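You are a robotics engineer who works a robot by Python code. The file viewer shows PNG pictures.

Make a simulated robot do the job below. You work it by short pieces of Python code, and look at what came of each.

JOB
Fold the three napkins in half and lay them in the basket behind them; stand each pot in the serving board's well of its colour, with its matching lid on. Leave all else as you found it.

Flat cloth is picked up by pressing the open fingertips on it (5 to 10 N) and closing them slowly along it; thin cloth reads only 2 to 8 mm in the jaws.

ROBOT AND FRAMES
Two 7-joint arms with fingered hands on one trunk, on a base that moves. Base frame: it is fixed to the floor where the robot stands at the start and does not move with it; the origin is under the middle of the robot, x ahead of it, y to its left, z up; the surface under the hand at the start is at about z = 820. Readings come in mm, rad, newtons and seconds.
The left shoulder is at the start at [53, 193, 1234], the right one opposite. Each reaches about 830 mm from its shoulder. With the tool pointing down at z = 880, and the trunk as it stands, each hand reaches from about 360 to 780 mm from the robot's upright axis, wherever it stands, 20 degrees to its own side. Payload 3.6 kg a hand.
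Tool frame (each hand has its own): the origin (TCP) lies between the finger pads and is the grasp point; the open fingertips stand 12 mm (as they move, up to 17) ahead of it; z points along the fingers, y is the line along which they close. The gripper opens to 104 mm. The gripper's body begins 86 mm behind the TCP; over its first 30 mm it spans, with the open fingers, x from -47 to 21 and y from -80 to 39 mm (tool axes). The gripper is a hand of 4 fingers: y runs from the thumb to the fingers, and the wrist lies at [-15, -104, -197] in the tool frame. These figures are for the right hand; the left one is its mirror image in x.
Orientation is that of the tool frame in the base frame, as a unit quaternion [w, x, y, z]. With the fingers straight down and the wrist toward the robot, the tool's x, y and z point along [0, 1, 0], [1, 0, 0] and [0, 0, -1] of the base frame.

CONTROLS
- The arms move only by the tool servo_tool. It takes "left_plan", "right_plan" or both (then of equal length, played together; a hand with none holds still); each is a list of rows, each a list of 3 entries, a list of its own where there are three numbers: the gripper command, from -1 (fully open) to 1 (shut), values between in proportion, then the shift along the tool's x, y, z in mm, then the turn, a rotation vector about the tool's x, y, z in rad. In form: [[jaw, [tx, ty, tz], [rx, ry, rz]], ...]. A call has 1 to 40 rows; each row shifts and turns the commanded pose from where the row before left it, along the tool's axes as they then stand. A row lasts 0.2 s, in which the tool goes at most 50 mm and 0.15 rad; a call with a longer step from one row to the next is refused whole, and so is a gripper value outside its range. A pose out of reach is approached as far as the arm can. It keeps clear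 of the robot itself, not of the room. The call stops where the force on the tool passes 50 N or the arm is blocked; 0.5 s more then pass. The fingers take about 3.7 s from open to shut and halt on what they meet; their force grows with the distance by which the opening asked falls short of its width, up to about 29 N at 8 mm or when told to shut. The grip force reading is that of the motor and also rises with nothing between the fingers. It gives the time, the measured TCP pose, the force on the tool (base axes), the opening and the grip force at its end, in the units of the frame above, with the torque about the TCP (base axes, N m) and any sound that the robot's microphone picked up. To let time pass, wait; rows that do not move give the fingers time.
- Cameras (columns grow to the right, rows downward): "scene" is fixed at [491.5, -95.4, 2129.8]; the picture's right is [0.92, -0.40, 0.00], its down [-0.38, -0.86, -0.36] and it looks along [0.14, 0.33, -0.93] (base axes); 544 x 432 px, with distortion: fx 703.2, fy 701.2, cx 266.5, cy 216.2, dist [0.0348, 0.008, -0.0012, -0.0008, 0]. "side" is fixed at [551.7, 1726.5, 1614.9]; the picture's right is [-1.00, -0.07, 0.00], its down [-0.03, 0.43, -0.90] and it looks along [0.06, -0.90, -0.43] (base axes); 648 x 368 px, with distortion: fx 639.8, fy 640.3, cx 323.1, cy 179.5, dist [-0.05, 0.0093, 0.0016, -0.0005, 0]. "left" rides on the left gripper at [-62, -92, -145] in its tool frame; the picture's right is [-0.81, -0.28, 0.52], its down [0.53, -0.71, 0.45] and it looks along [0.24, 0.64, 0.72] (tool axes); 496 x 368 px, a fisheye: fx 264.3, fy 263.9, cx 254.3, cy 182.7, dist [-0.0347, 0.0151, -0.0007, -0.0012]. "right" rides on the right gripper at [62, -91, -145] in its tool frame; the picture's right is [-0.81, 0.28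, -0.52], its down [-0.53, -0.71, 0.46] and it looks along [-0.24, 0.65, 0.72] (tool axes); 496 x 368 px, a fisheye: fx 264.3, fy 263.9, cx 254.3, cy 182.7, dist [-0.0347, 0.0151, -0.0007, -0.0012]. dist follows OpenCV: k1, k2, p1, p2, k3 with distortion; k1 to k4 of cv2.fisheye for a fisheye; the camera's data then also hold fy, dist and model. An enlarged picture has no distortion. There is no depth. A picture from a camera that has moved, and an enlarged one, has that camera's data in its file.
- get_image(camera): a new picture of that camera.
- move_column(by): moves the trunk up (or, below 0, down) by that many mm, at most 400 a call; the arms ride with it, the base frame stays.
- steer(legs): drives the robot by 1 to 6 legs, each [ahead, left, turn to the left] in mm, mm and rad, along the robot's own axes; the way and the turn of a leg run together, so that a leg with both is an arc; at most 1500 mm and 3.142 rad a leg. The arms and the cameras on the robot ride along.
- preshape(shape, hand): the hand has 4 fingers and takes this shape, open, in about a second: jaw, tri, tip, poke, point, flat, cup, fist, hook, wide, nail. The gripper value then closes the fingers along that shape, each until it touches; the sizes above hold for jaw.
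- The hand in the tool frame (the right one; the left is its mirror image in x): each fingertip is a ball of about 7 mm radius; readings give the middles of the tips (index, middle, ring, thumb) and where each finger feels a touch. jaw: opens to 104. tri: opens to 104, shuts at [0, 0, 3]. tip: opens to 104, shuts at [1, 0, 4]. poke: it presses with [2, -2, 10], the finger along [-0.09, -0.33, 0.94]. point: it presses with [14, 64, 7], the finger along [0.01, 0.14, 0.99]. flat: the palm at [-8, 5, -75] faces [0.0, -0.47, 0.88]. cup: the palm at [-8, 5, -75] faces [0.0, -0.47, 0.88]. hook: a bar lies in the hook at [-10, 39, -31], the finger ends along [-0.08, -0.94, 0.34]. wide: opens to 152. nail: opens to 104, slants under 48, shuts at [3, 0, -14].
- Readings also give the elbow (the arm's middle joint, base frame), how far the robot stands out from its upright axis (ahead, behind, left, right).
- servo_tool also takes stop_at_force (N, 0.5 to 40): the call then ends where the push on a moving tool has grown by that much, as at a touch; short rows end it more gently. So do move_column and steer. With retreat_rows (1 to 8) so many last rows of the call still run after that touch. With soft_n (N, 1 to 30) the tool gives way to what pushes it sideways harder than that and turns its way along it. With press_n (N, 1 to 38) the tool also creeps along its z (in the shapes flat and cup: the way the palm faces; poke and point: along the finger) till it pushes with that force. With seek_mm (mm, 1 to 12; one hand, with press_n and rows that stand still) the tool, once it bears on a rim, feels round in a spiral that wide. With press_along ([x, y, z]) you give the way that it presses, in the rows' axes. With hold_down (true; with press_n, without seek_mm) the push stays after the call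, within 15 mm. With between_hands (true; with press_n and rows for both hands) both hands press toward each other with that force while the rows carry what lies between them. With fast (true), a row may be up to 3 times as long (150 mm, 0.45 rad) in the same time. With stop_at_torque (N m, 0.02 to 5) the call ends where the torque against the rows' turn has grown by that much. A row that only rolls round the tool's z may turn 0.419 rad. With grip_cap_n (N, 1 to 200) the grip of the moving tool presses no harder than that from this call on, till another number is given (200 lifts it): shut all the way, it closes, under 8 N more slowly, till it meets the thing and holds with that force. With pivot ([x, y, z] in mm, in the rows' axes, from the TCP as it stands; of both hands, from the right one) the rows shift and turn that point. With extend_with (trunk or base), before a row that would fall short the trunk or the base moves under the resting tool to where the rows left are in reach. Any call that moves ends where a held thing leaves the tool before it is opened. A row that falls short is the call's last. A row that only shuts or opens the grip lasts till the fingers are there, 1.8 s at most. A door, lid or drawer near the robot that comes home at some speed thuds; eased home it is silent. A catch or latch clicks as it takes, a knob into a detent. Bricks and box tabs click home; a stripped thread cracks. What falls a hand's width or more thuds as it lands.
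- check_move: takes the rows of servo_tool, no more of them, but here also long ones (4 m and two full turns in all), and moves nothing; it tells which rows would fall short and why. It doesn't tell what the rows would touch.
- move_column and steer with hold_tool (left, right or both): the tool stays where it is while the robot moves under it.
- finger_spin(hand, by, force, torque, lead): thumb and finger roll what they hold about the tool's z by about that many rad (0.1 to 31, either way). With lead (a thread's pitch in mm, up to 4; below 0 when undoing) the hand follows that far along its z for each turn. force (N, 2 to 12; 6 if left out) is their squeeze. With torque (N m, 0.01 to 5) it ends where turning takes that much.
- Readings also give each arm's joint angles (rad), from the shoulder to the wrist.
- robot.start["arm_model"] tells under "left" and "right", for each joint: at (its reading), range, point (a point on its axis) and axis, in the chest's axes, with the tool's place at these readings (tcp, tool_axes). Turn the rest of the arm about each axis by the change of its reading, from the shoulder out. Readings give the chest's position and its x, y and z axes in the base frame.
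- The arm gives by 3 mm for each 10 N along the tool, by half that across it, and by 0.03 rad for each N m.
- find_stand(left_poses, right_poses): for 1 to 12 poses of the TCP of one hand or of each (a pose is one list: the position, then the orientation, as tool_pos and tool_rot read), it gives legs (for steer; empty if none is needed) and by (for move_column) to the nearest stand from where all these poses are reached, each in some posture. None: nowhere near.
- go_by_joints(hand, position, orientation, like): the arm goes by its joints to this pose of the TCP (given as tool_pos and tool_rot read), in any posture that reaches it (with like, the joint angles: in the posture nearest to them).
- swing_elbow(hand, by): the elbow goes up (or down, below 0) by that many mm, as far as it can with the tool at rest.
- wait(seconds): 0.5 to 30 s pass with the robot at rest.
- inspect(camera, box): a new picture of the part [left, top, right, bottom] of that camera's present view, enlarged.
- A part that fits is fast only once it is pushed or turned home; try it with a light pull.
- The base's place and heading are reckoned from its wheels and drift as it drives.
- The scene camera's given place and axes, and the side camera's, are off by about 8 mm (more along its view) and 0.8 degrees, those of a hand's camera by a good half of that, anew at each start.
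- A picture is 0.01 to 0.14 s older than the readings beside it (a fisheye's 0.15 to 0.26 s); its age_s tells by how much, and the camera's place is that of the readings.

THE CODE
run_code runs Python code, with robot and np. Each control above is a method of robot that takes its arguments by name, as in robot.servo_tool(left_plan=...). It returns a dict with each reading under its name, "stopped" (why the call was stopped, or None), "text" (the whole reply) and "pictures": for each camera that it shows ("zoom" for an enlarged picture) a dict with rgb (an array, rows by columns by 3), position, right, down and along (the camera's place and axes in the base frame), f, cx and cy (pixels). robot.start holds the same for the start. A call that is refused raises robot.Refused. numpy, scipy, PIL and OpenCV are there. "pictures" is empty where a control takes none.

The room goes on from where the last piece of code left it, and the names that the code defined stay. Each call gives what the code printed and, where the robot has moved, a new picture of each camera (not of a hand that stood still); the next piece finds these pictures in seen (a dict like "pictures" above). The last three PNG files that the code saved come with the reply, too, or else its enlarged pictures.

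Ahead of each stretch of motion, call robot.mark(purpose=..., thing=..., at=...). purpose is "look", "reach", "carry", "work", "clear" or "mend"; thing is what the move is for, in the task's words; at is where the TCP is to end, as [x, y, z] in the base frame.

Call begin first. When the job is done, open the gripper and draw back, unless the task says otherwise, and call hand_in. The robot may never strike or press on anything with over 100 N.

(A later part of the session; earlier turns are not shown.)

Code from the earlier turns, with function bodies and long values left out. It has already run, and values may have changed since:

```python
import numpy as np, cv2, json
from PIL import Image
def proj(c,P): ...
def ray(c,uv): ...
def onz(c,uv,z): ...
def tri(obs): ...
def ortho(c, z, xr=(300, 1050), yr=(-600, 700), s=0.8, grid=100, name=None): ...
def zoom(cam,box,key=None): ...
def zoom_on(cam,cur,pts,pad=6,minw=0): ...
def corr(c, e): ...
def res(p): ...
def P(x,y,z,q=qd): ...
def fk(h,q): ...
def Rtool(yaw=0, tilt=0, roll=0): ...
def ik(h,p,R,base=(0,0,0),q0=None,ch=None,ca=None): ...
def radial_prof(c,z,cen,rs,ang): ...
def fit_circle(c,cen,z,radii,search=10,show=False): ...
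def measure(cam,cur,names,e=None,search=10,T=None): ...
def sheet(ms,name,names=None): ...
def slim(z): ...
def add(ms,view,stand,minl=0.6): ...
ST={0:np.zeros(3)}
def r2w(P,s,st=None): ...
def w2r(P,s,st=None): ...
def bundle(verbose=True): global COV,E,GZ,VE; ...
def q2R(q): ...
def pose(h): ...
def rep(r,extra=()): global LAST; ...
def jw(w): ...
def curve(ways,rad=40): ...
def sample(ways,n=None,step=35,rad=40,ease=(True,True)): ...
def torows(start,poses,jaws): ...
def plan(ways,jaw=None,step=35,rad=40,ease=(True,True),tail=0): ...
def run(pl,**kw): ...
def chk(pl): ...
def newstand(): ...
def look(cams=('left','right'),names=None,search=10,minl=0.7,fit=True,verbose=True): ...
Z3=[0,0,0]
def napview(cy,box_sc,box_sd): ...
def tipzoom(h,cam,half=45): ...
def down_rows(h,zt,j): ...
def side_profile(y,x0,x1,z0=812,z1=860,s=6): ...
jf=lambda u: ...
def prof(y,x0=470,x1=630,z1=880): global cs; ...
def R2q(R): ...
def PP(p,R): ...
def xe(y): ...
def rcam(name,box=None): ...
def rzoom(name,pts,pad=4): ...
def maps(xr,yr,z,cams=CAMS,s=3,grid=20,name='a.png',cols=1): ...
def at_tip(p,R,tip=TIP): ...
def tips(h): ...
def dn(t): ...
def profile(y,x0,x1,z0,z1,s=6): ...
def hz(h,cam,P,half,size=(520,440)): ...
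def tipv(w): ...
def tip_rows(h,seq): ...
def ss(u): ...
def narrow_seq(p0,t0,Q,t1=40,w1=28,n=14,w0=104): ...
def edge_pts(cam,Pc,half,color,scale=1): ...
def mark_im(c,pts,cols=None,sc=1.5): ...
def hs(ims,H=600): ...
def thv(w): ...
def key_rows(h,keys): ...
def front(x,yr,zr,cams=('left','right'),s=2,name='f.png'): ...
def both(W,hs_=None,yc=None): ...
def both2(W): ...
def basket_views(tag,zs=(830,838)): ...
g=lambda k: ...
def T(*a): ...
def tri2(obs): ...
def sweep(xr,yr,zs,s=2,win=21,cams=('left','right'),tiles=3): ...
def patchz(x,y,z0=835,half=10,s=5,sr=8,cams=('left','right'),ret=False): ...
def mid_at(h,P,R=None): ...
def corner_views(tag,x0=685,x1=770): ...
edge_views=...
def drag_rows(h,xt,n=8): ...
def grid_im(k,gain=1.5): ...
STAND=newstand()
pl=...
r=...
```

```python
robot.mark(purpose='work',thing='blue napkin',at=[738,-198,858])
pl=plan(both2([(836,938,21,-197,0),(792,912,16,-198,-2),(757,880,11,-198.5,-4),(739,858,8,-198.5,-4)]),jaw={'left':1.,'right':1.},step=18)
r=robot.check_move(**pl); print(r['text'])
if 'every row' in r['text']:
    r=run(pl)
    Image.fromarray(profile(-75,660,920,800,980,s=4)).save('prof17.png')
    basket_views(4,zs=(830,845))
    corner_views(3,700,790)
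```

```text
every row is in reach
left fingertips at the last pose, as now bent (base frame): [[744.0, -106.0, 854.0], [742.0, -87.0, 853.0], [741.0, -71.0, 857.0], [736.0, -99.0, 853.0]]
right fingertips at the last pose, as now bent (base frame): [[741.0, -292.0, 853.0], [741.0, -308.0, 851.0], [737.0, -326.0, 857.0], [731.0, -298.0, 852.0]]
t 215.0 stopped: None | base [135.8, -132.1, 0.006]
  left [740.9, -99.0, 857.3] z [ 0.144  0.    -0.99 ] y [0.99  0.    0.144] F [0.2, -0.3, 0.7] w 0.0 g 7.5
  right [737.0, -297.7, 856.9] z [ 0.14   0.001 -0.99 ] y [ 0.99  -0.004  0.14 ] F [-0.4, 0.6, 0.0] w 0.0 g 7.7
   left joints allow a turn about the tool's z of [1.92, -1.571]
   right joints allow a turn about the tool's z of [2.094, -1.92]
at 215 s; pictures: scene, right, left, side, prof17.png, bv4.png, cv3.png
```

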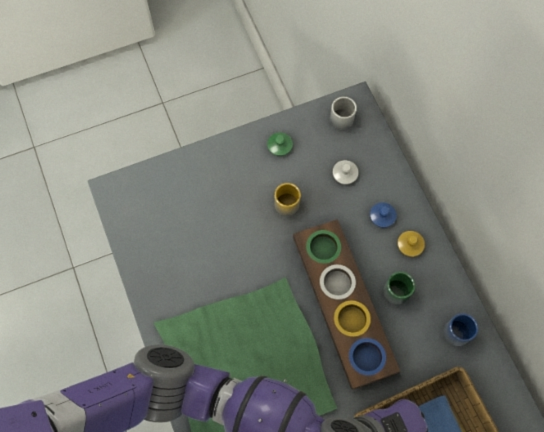

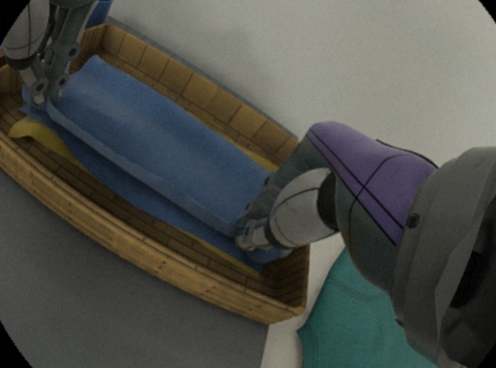

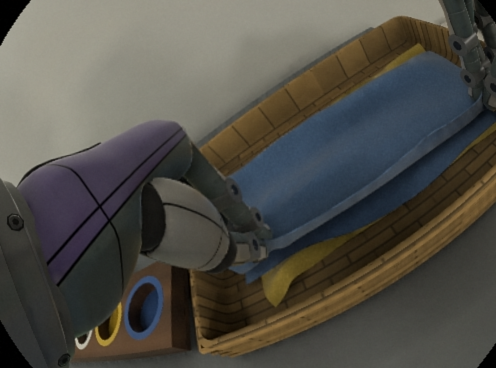

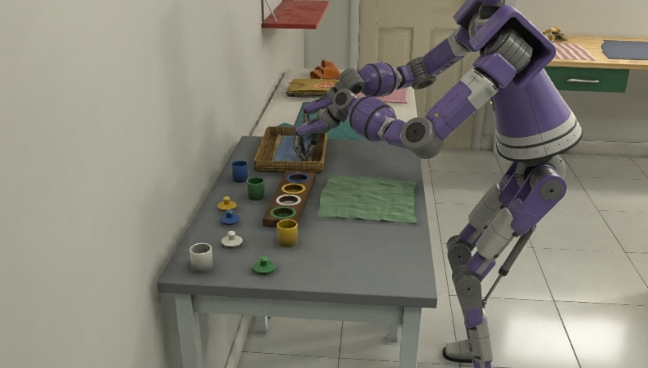

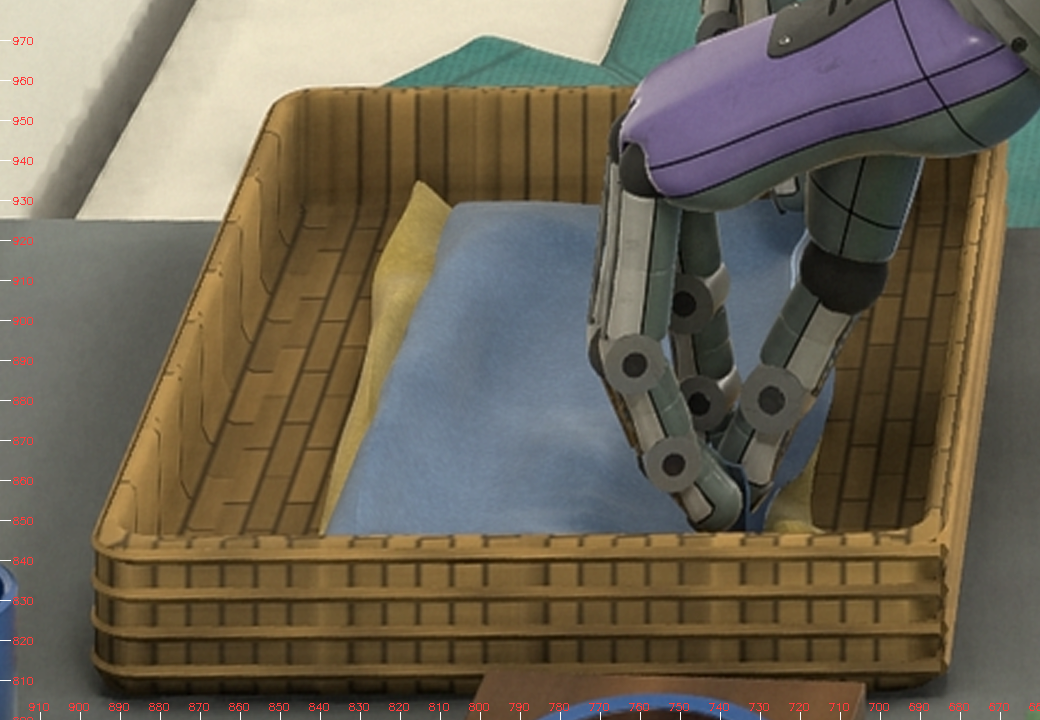

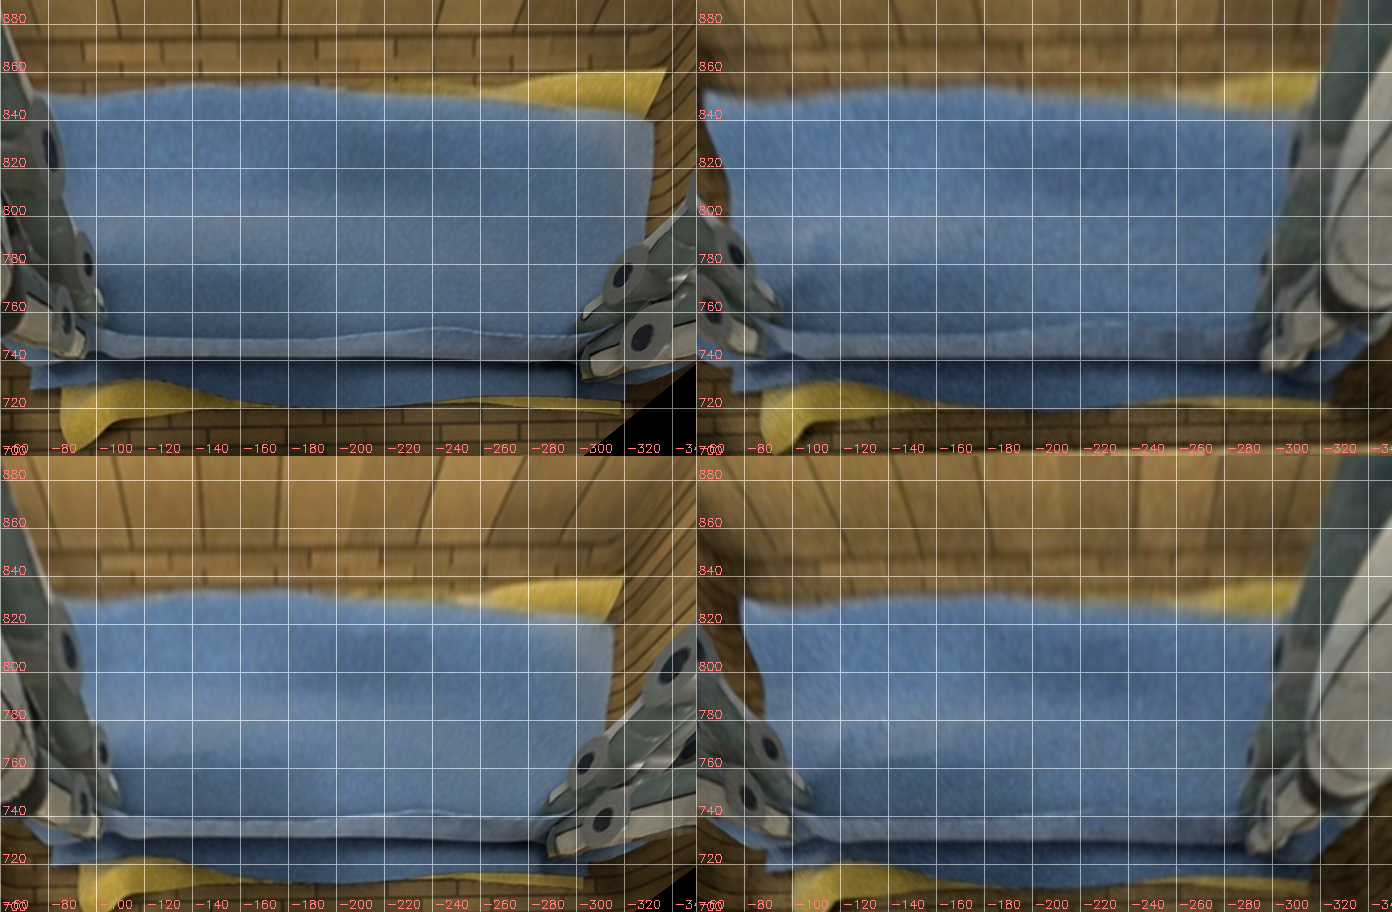

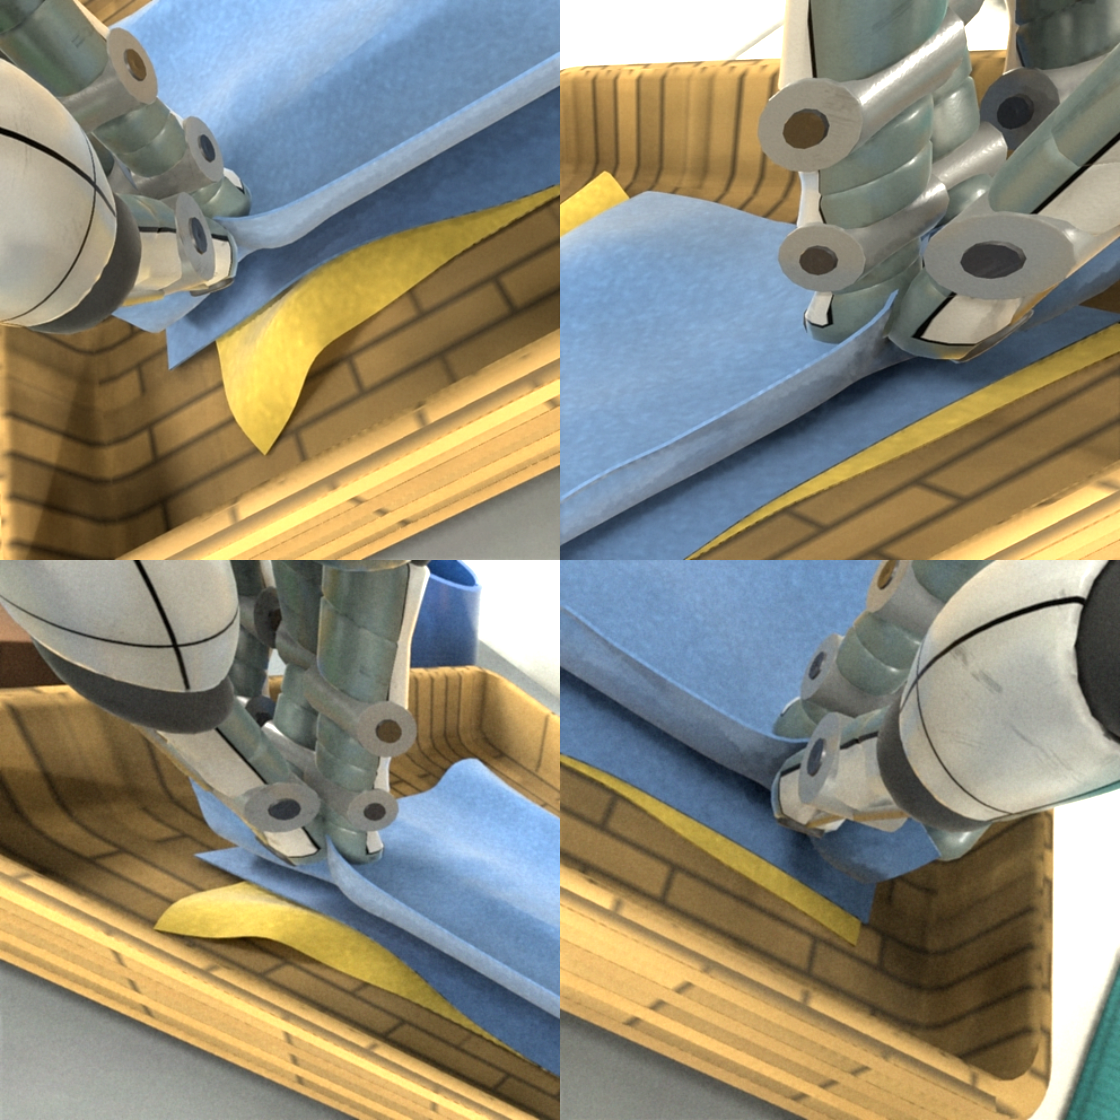

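```python
robot.mark(purpose='work',thing='blue napkin',at=[748,-198,855])
r=run(plan(both2([(748,855,10,-198.5,-4)]),jaw={'left':1.,'right':1.},step=5))
robot.mark(purpose='clear',thing='blue napkin',at=[745,-198,910])
j=jw(22)
ways=both2([(751,858,10,-198.5,-4),(751,872,10,-198.5,-4),(742,912,10,-198.5,-4)])
pl=plan(ways,jaw={'left':j,'right':j},step=12)
for h in ('left','right'): pl[h+'_plan']=[[j,Z3,Z3]]+pl[h+'_plan']
r=run(pl)
Image.fromarray(profile(-75,660,920,800,980,s=4)).save('prof18.png')
basket_views(5,zs=(830,))
```

```text
t 216.0 stopped: None | base [135.8, -132.0, 0.006]
  left [750.1, -98.9, 855.5] z [ 0.169  0.    -0.986] y [0.986 0.    0.169] F [-0.1, -0.4, 0.6] w 0.0 g 8.1
  right [746.1, -297.5, 855.2] z [ 0.175  0.006 -0.985] y [0.985 0.004 0.175] F [-0.4, 0.4, 0.0] w 0.0 g 7.7
   left joints allow a turn about the tool's z of [1.745, -1.396]
   right joints allow a turn about the tool's z of [2.094, -1.92]
t 218.7 stopped: None | base [135.8, -132.0, 0.006]
  left [743.3, -100.0, 911.8] z [ 0.175 -0.003 -0.985] y [0.985 0.002 0.175] F [0.1, 0.0, 0.5] w 22.1 g 0.0
  right [739.5, -297.7, 912.4] z [ 0.172 -0.003 -0.985] y [ 0.985 -0.004  0.172] F [-0.4, 0.0, 0.0] w 21.1 g 0.1
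   left joints allow a turn about the tool's z of [2.094, -1.745]
   right joints allow a turn about the tool's z of [1.571, -2.269]
at 219 s; pictures: scene, right, left, side, prof18.png, bv5.png
```

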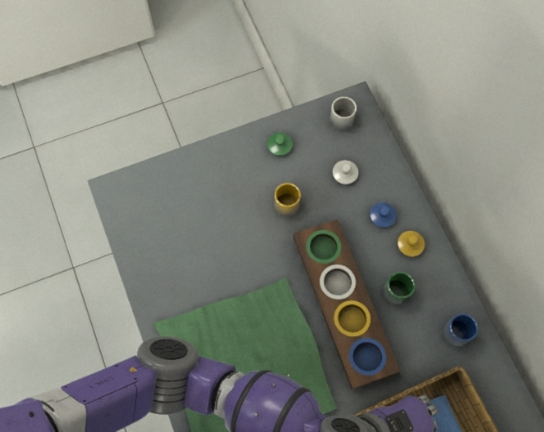

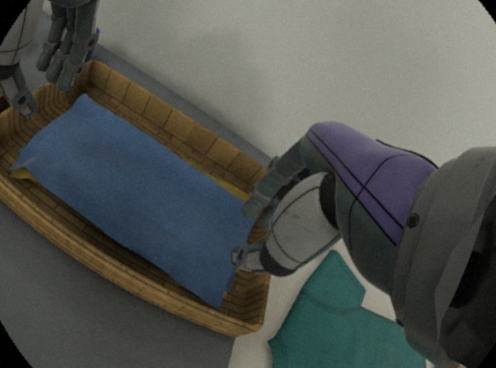

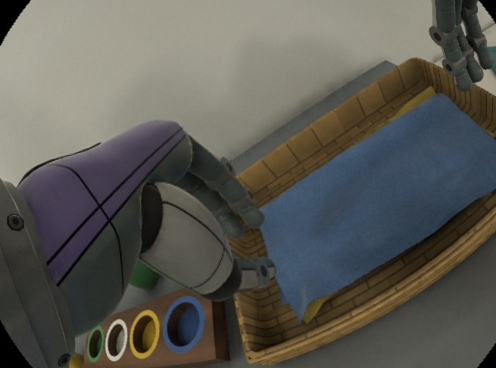

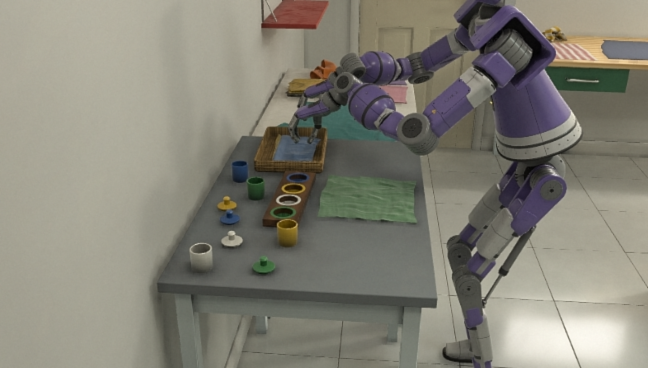

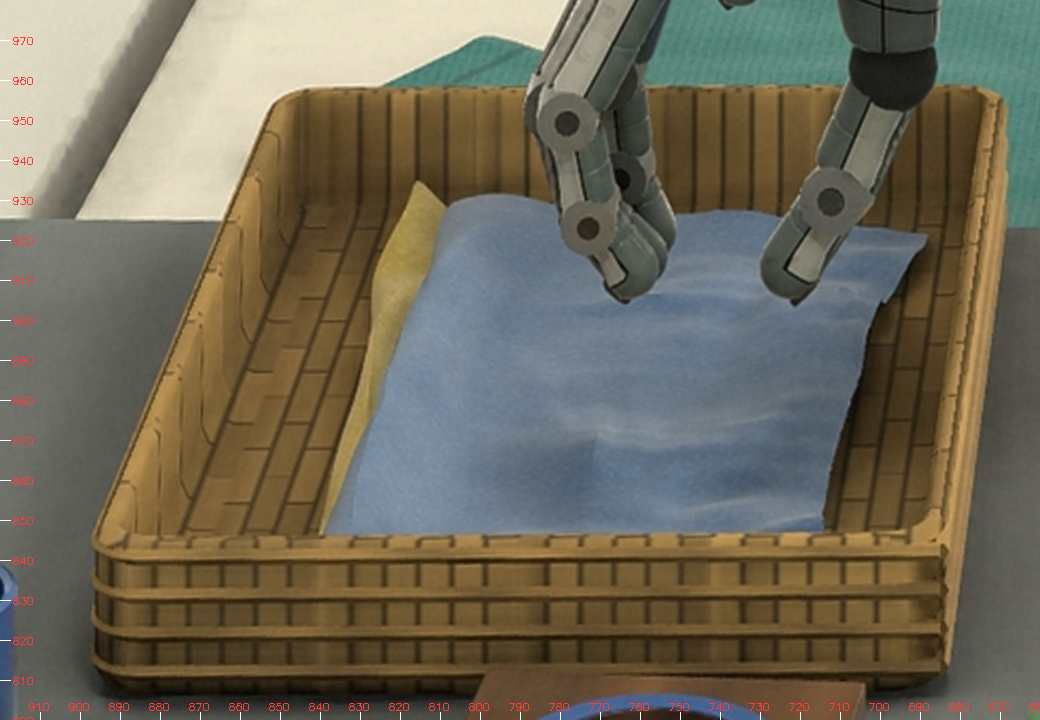

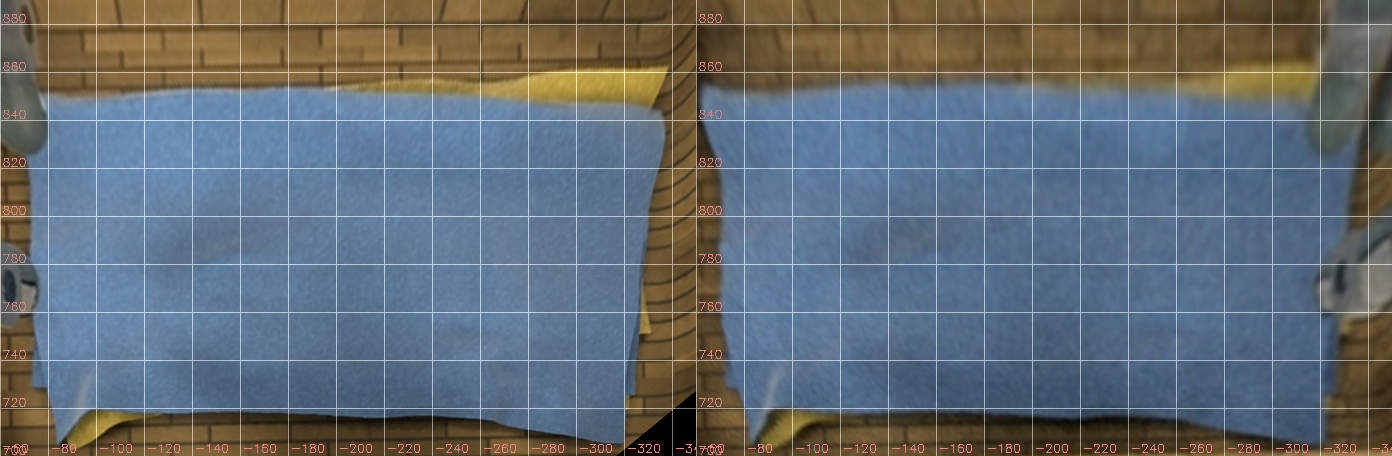

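```python
robot.mark(purpose='reach',thing='green napkin',at=[385,117,815])
r=rep(robot.steer(legs=[[-158,232,0]]))
STAND=newstand(); print(STAND)
ms=look(search=14,verbose=False); print(ST[STAND])
maps((350,700),(-50,290),823,cams=('left','right','side','scene'),s=1.8,name='a19.png',cols=2)
```

```text
t 221.7 stopped: None | base [-22.8, 89.2, 0.011]
  left [584.3, 123.9, 911.8] z [ 0.175 -0.002 -0.985] y [0.985 0.007 0.175] F [0.0, -0.3, 0.5] w 22.1 g 0.0
  right [581.4, -73.5, 912.2] z [ 0.172 -0.003 -0.985] y [0.985 0.002 0.172] F [-0.2, 0.1, 0.0] w 21.1 g 0.1
6
[ 0.821 -2.08  -0.006]
at 222 s; pictures: scene, right, left, side, m.png, a19.png
```

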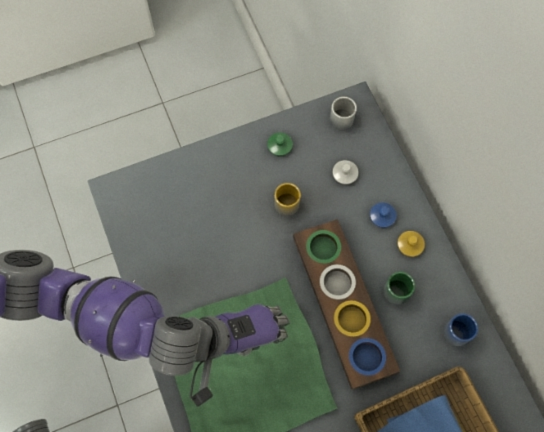

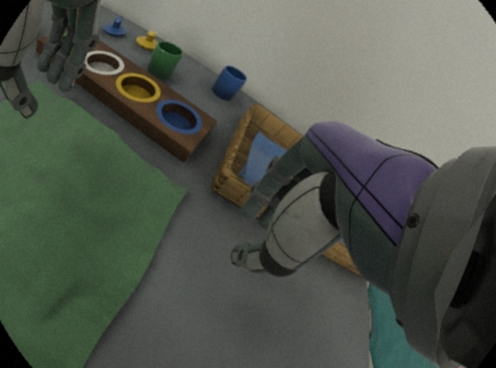

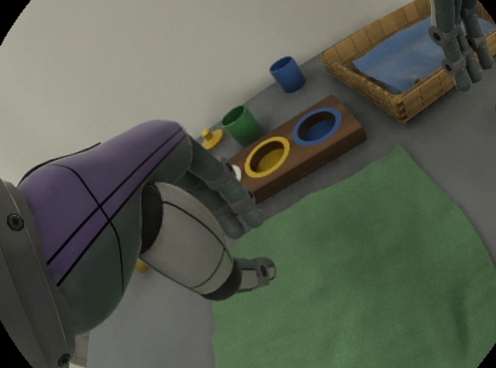

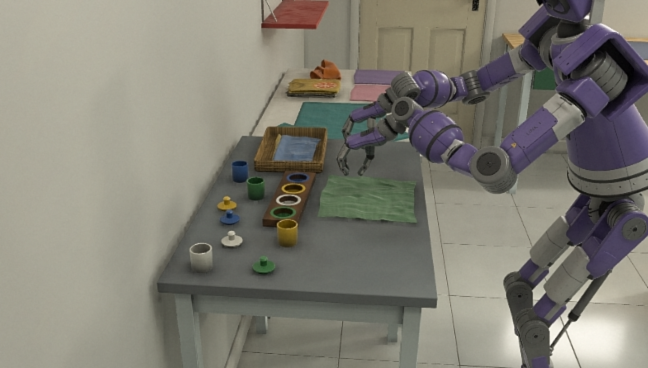

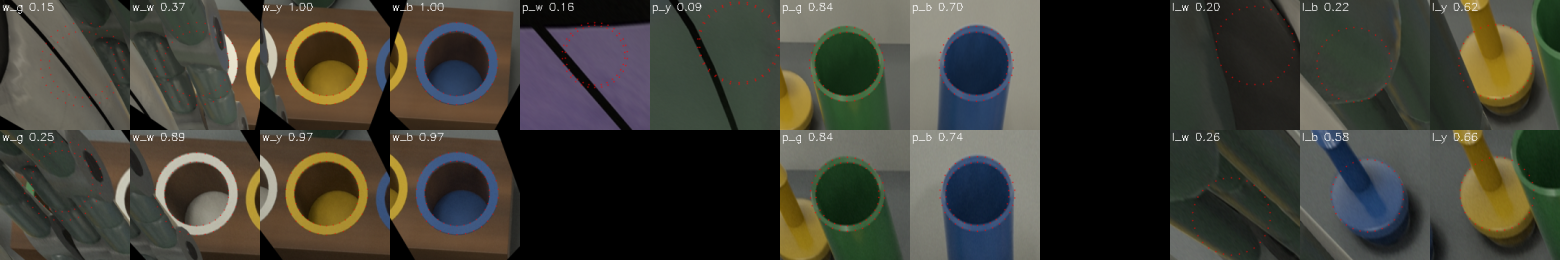

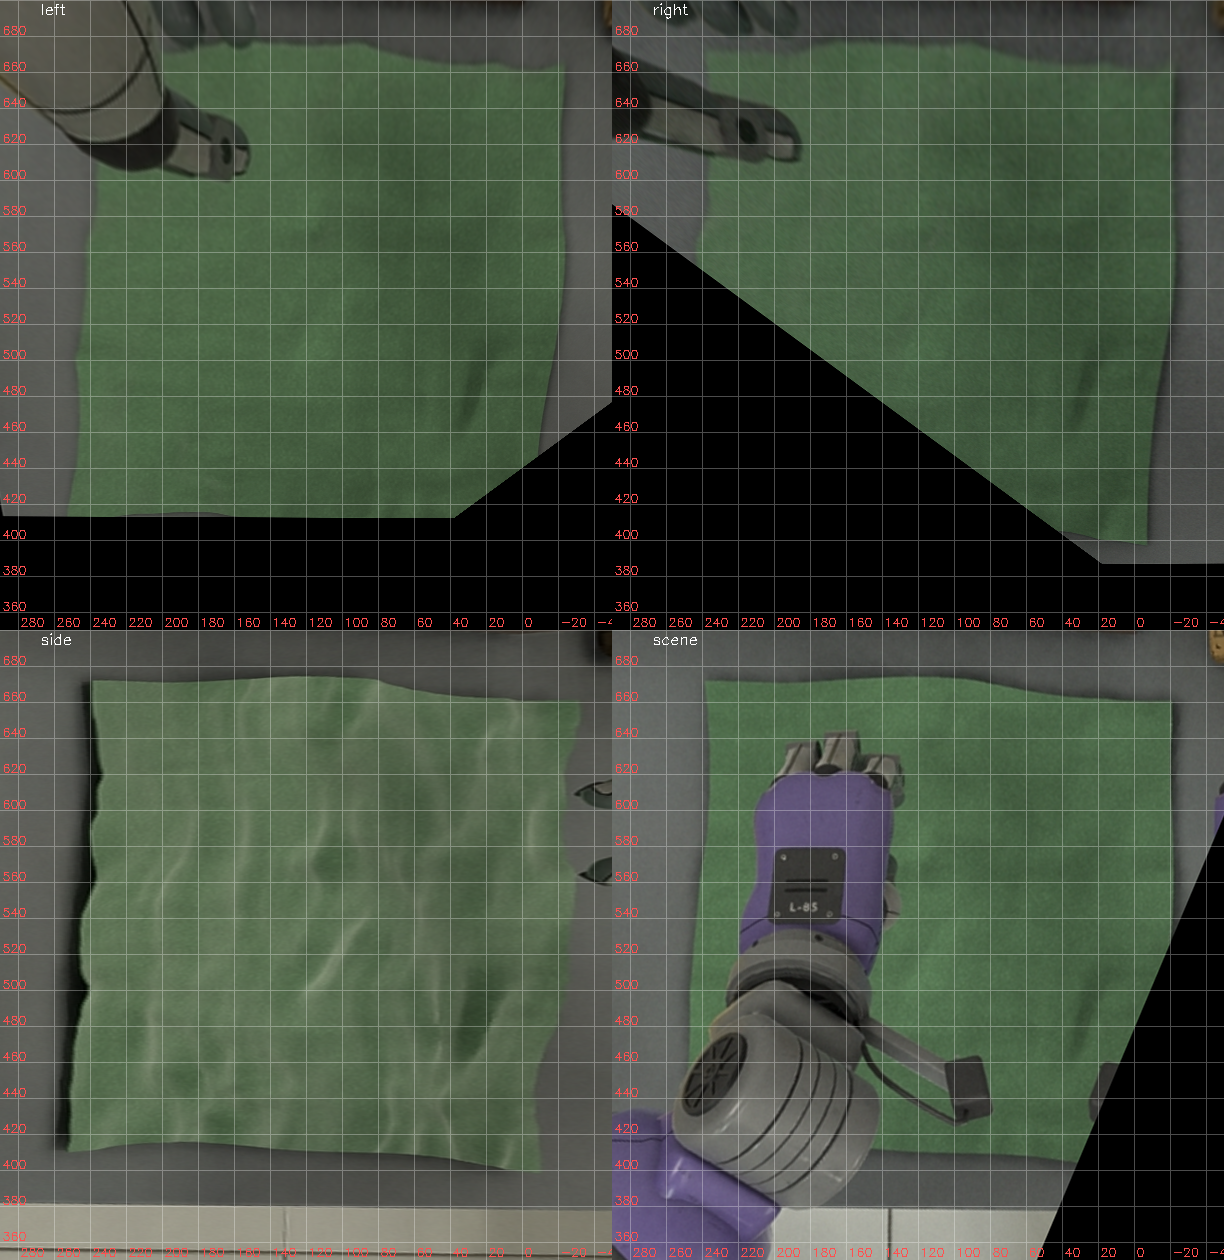

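```python
YH={'left':213.3,'right':29.8}; X1={'left':432.,'right':423.7}
R20=Rtool(0,20)
ways={h:[at_tip((X1[h]+60,YH[h]-15,905),Rtool(0,13)),at_tip((X1[h]+13,YH[h],862),Rtool(0,17))] for h in YH}
pl=plan(ways,jaw={h:-1. for h in ways},step=22)
r=robot.check_move(**pl); print(len(pl['left_plan']),r['text'])
if 'every row' in r['text']:
    r=run(pl); print(tips('left'),tips('right'))
    ims=[]
    for n,yr in (('left',(185,275)),('right',(185,275)),('left',(-30,60)),('right',(-30,60))):
        c=rzoom(n,[[x,y,822] for x in (365,455) for y in yr])
        ims.append(np.clip(ortho(c,822,(365,455),yr,s=4,grid=10)*1.5,0,255).astype(np.uint8))
    Image.fromarray(np.hstack(ims)).save('c2.png')
```

```text
13 every row is in reach
left fingertips at the last pose, as now bent (base frame): [[407.0, 207.0, 849.0], [407.0, 224.0, 849.0], [407.0, 240.0, 853.0], [371.0, 213.0, 839.0]]
right fingertips at the last pose, as now bent (base frame): [[398.0, 35.0, 850.0], [398.0, 18.0, 850.0], [397.0, 1.0, 853.0], [362.0, 29.0, 840.0]]
t 224.6 stopped: None | base [-22.9, 89.4, 0.011]
  left [388.2, 213.4, 848.2] z [ 0.298  0.001 -0.955] y [ 0.955 -0.     0.298] F [0.1, -0.1, 0.6] w 101.0 g 0.0
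  right [379.2, 29.9, 848.6] z [ 0.29  -0.001 -0.957] y [0.957 0.002 0.29 ] F [-0.5, 0.1, 0.0] w 96.2 g 0.0
   left joints allow a turn about the tool's z of [5.411, -1.222]
   right joints allow a turn about the tool's z of [1.222, -5.411]
[[443.9 209.2 863.1]
 [445.4 223.9 861.9]
 [444.2 240.7 865. ]
 [332.1 214.  828.5]] [[435.9  36.1 862.5]
 [437.1  19.5 862.5]
 [436.9   2.2 866.5]
 [322.9  29.1 829.5]]
at 227 s; pictures: scene, right, left, side, c2.png
```

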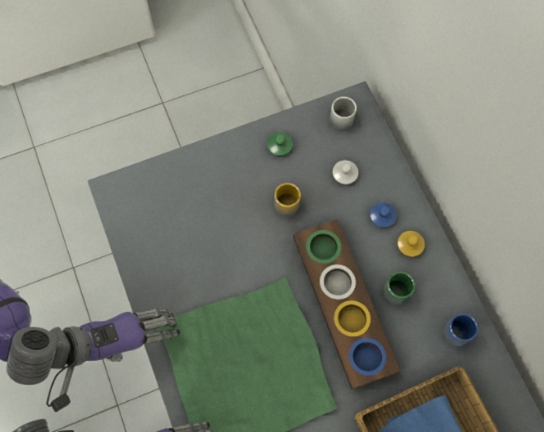

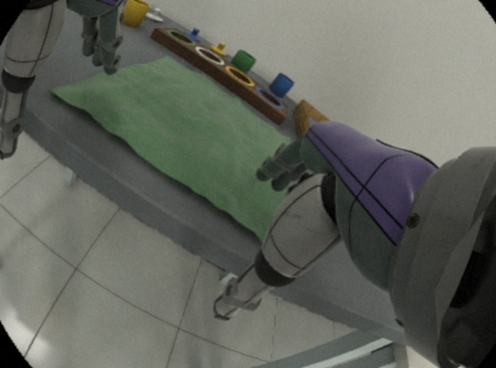

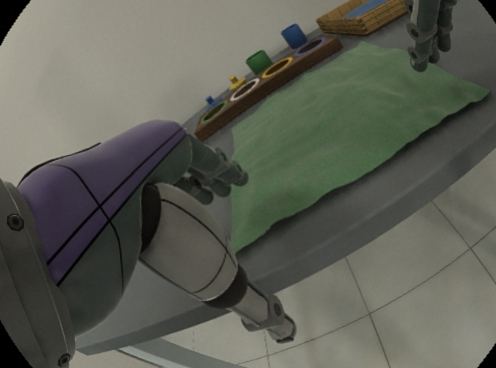

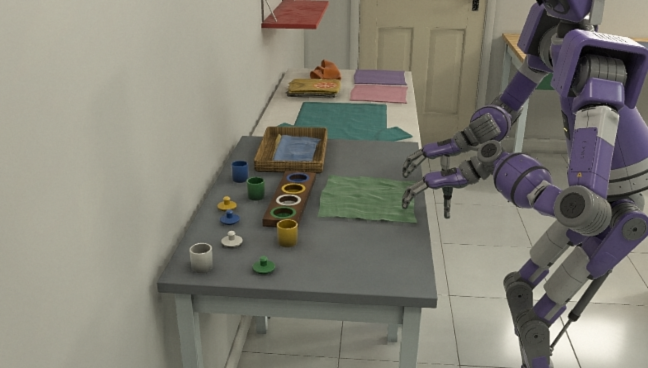

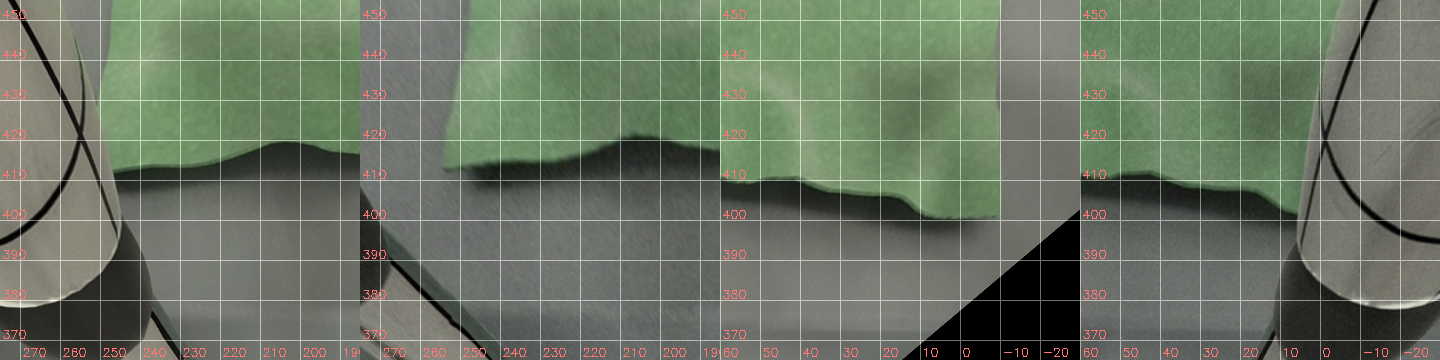

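```python
XE={'left':380.,'right':377.3}
ways={h:[at_tip((X1[h]+12,YH[h],830),Rtool(0,18))] for h in YH}
r=run(plan(ways,jaw={h:-1. for h in ways},step=14))
robot.mark(purpose='work',thing='green napkin',at=[330,121,810])
r=run({h+'_plan':drag_rows(h,XE[h]+7.5,n=10) for h in YH},press_n=5,press_along=dn(18))
print(tips('left'),tips('right'))
c=rzoom('side',[[x,y,822] for x in (340,690) for y in (-40,280)])
Image.fromarray(np.clip(ortho(c,823,(340,690),(-40,280),s=2.5,grid=20)*1.3,0,255).astype(np.uint8)).save('a20.png')
edge_views(9,320,410)
Image.fromarray(np.hstack([profile(245,320,430,780,870,s=6),profile(10,320,430,780,870,s=6)])).save('prof20.png')
```

```text
t 230.3 stopped: None | base [-22.9, 89.4, 0.011]
  left [386.5, 213.7, 814.7] z [ 0.303 -0.001 -0.953] y [0.953 0.002 0.303] F [0.0, -0.2, 0.7] w 101.0 g 0.0
  right [379.0, 29.7, 815.0] z [ 0.309 -0.001 -0.951] y [0.951 0.002 0.309] F [-0.3, 0.1, 0.1] w 96.2 g 0.0
   left joints allow a turn about the tool's z of [1.571, -1.222]
   right joints allow a turn about the tool's z of [1.571, -1.92]
t 233.5 stopped: None | base [-22.9, 89.4, 0.011]
  left [333.3, 213.1, 811.0] z [ 0.316 -0.003 -0.949] y [0.949 0.    0.316] F [3.5, -0.4, 6.0] w 96.9 g 0.0
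  right [331.4, 29.9, 812.5] z [ 0.328  0.004 -0.945] y [0.945 0.001 0.328] F [4.6, 0.9, 8.7] w 96.2 g 0.0
   left joints allow a turn about the tool's z of [5.411, -1.222]
   right joints allow a turn about the tool's z of [1.222, -5.585]
[[389.4 205.6 826.4]
 [391.9 224.6 826.1]
 [389.  240.4 828.7]
 [277.6 213.7 790.3]] [[383.1  36.1 826.3]
 [386.8  18.6 827. ]
 [388.4   2.1 832.6]
 [275.5  30.5 791.7]]
at 239 s; pictures: scene, right, left, side, a20.png, ev9.png, prof20.png
```

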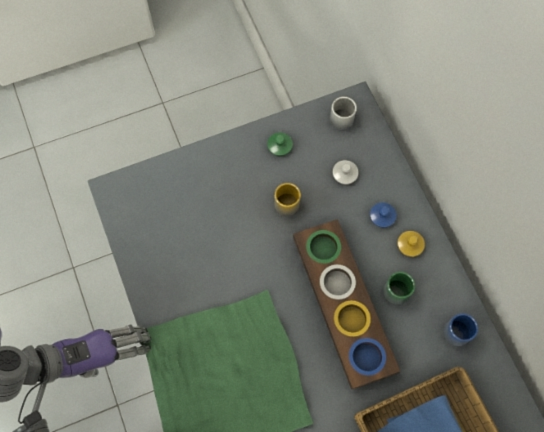

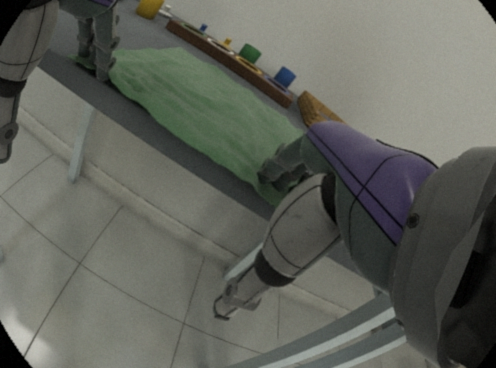

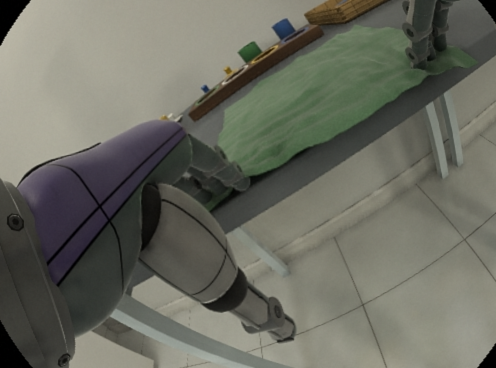

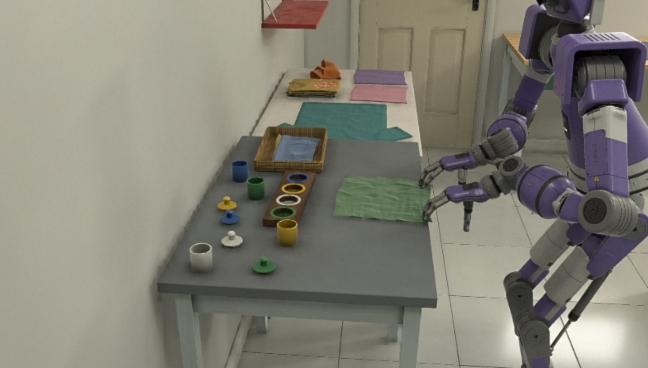

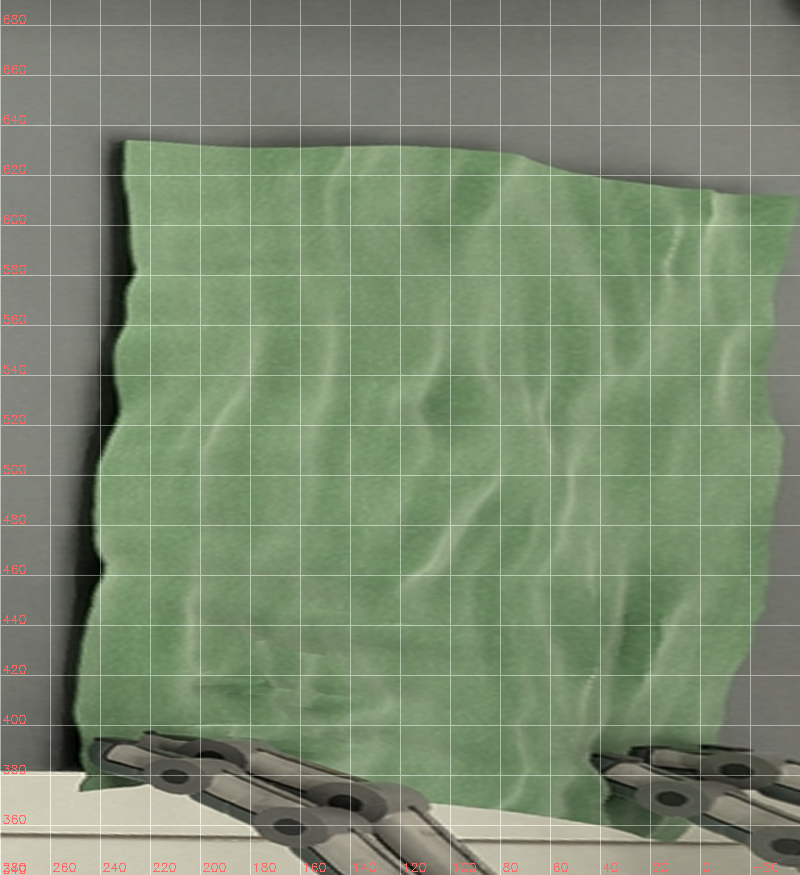

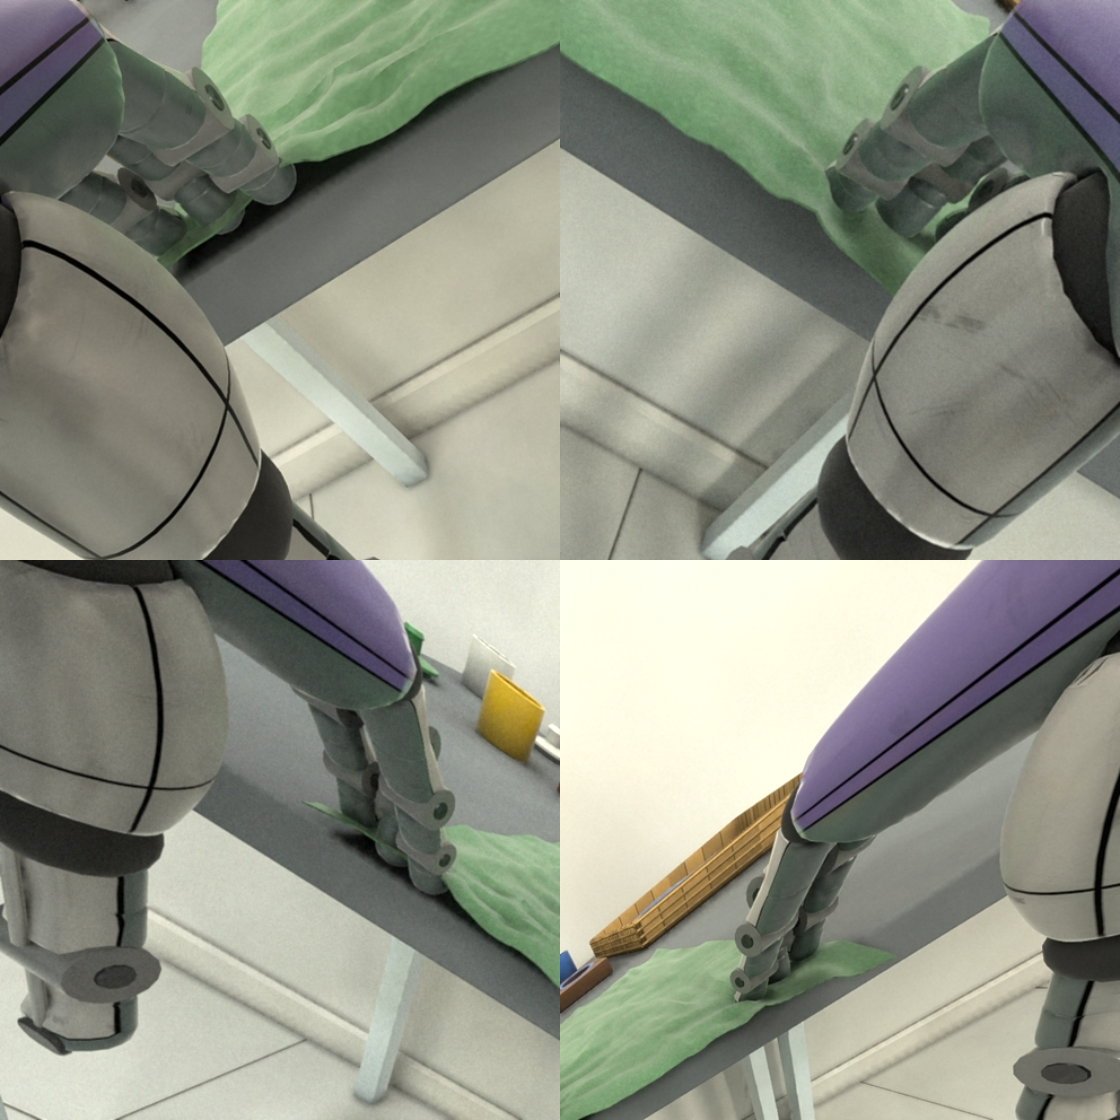

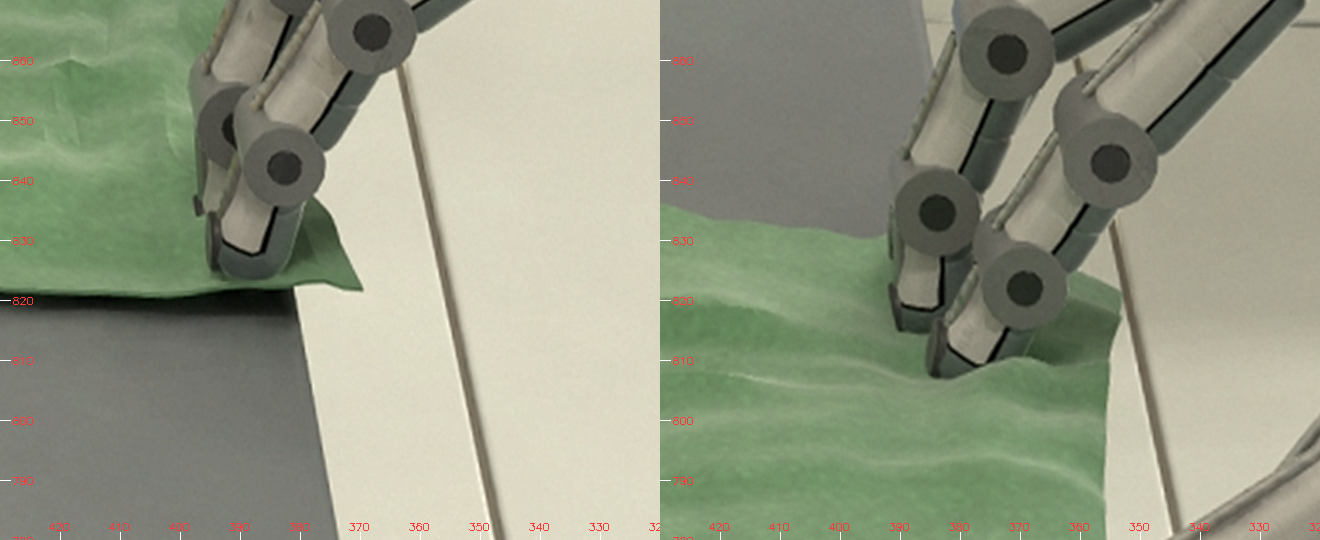

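```python
Z={}
Z['sL']=rzoom('side',[[x,y,z] for x in (350,400) for y in (225,265) for z in (810,835)])
Z['rL']=rzoom('right',[[x,y,z] for x in (360,390) for y in (200,265) for z in (810,835)])
Z['cL']=rzoom('scene',[[x,y,z] for x in (340,440) for y in (190,280) for z in (810,835)])
Z['lR']=rzoom('left',[[x,y,z] for x in (345,385) for y in (-20,45) for z in (805,835)])
Image.fromarray(np.vstack([np.hstack([grid_im('sL'),grid_im('rL')]),np.hstack([grid_im('cL'),grid_im('lR')])])).save('g2.png')
```

```text
at 243 s; pictures: g2.png
```

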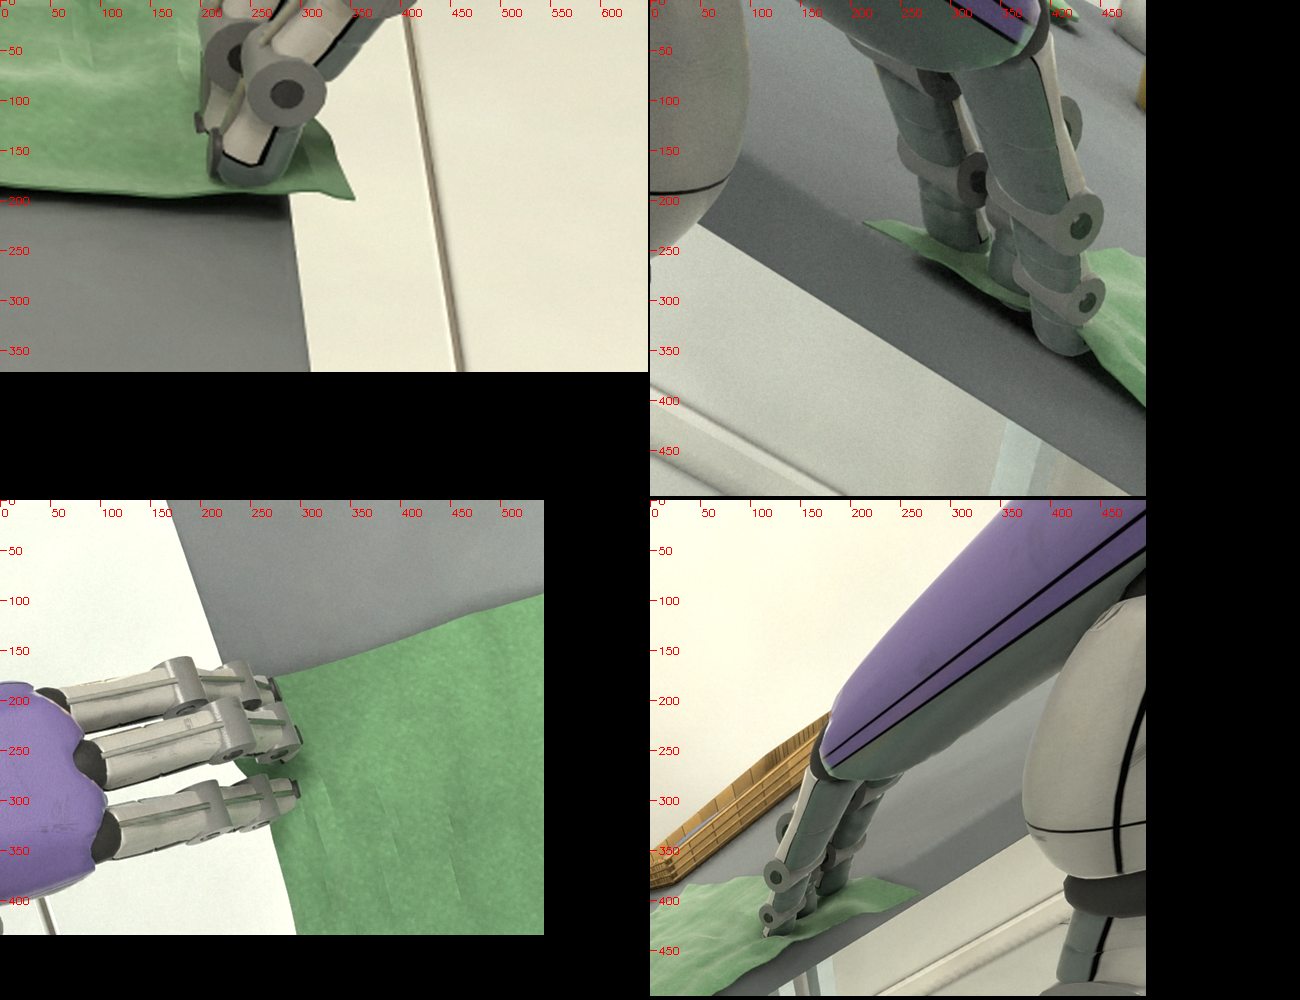

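```python
print('L corner',tri2([('sL',(355,199)),('rL',(213,222))]))
print('ring',tri2([('sL',(252,158)),('rL',(306,226))]),tips('left')[2])
print('edge at index',onz(Z['cL'],(272,325),824),onz(Z['cL'],(293,420),824), 'side edge',onz(Z['cL'],(290,174),824))
print('R corner',onz(Z['lR'],(274,391),820),onz(Z['lR'],(274,391),815))
```

```text
L corner (array([370.4, 250. , 824.8]), [0.6, 0.6])
ring (array([388.5, 243.2, 829.1]), [1.2, 1.2]) [389.  240.4 828.7]
edge at index [[378.126 203.01  824.   ]] [[374.273 171.925 824.   ]] side edge [[399.804 247.01  824.   ]]
R corner [[343.191   1.53  820.   ]] [[350.15   -6.273 815.   ]]
at 243 s; pictures: none, as the robot has not moved
```

```python
robot.mark(purpose='mend',thing='green napkin',at=[327,210,811])
y=210.
seq=[((390.5,213,835),18,104),((390.5,213,846),18,104),((395,212,851),18,104),((401,y,850),18,104),((404.5,y,843),18,104),((404.5,y,836),18,104),((404.5,y,832),18,104)]
r=run({'left_plan':tip_rows('left',seq)}); print(tips('left'))
r=run({'left_plan':drag_rows('left',XE['left']+4,n=4)},press_n=5,press_along=dn(18))
print(tips('left'))
c=rzoom('side',[[x,y,822] for x in (340,690) for y in (-40,280)])
Image.fromarray(np.clip(ortho(c,823,(340,690),(-40,280),s=2.5,grid=20)*1.3,0,255).astype(np.uint8)).save('a21.png')
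Image.fromarray(np.hstack([profile(245,320,430,780,870,s=6),profile(10,320,430,780,870,s=6)])).save('prof21.png')
```

```text
t 244.9 stopped: None | base [-22.9, 89.4, 0.011]
  left [345.8, 210.5, 814.8] z [ 0.299  0.006 -0.954] y [ 0.954 -0.001  0.299] F [0.0, -0.2, 0.6] w 103.9 g 0.1
  right [330.0, 30.0, 812.3] z [ 0.326  0.006 -0.945] y [0.945 0.    0.326] F [2.0, 0.7, 7.0] w 96.1 g 0.0
   right_touch [[5.8, 52.0, 9.9], None, None, None]
   left joints allow a turn about the tool's z of [5.411, -1.222]
[[402.2 204.4 829. ]
 [403.3 221.7 828.1]
 [401.8 237.8 831.8]
 [289.7 211.2 795. ]]
t 247.0 stopped: None | base [-22.9, 89.4, 0.011]
  left [328.2, 210.4, 810.8] z [ 0.307  0.003 -0.952] y [ 0.952 -0.002  0.307] F [3.4, -0.2, 5.1] w 104.0 g 0.1
  right [330.1, 29.8, 812.2] z [ 0.325  0.004 -0.946] y [ 0.946 -0.002  0.325] F [2.0, 0.4, 7.4] w 96.1 g 0.0
   right_touch [[5.5, 51.4, 10.0], None, None, None]
   left joints allow a turn about the tool's z of [5.411, -1.222]
[[386.6 205.2 827. ]
 [386.9 221.7 826. ]
 [384.1 237.6 828.2]
 [272.3 211.1 790.5]]
at 249 s; pictures: scene, left, side, a21.png, prof21.png
```

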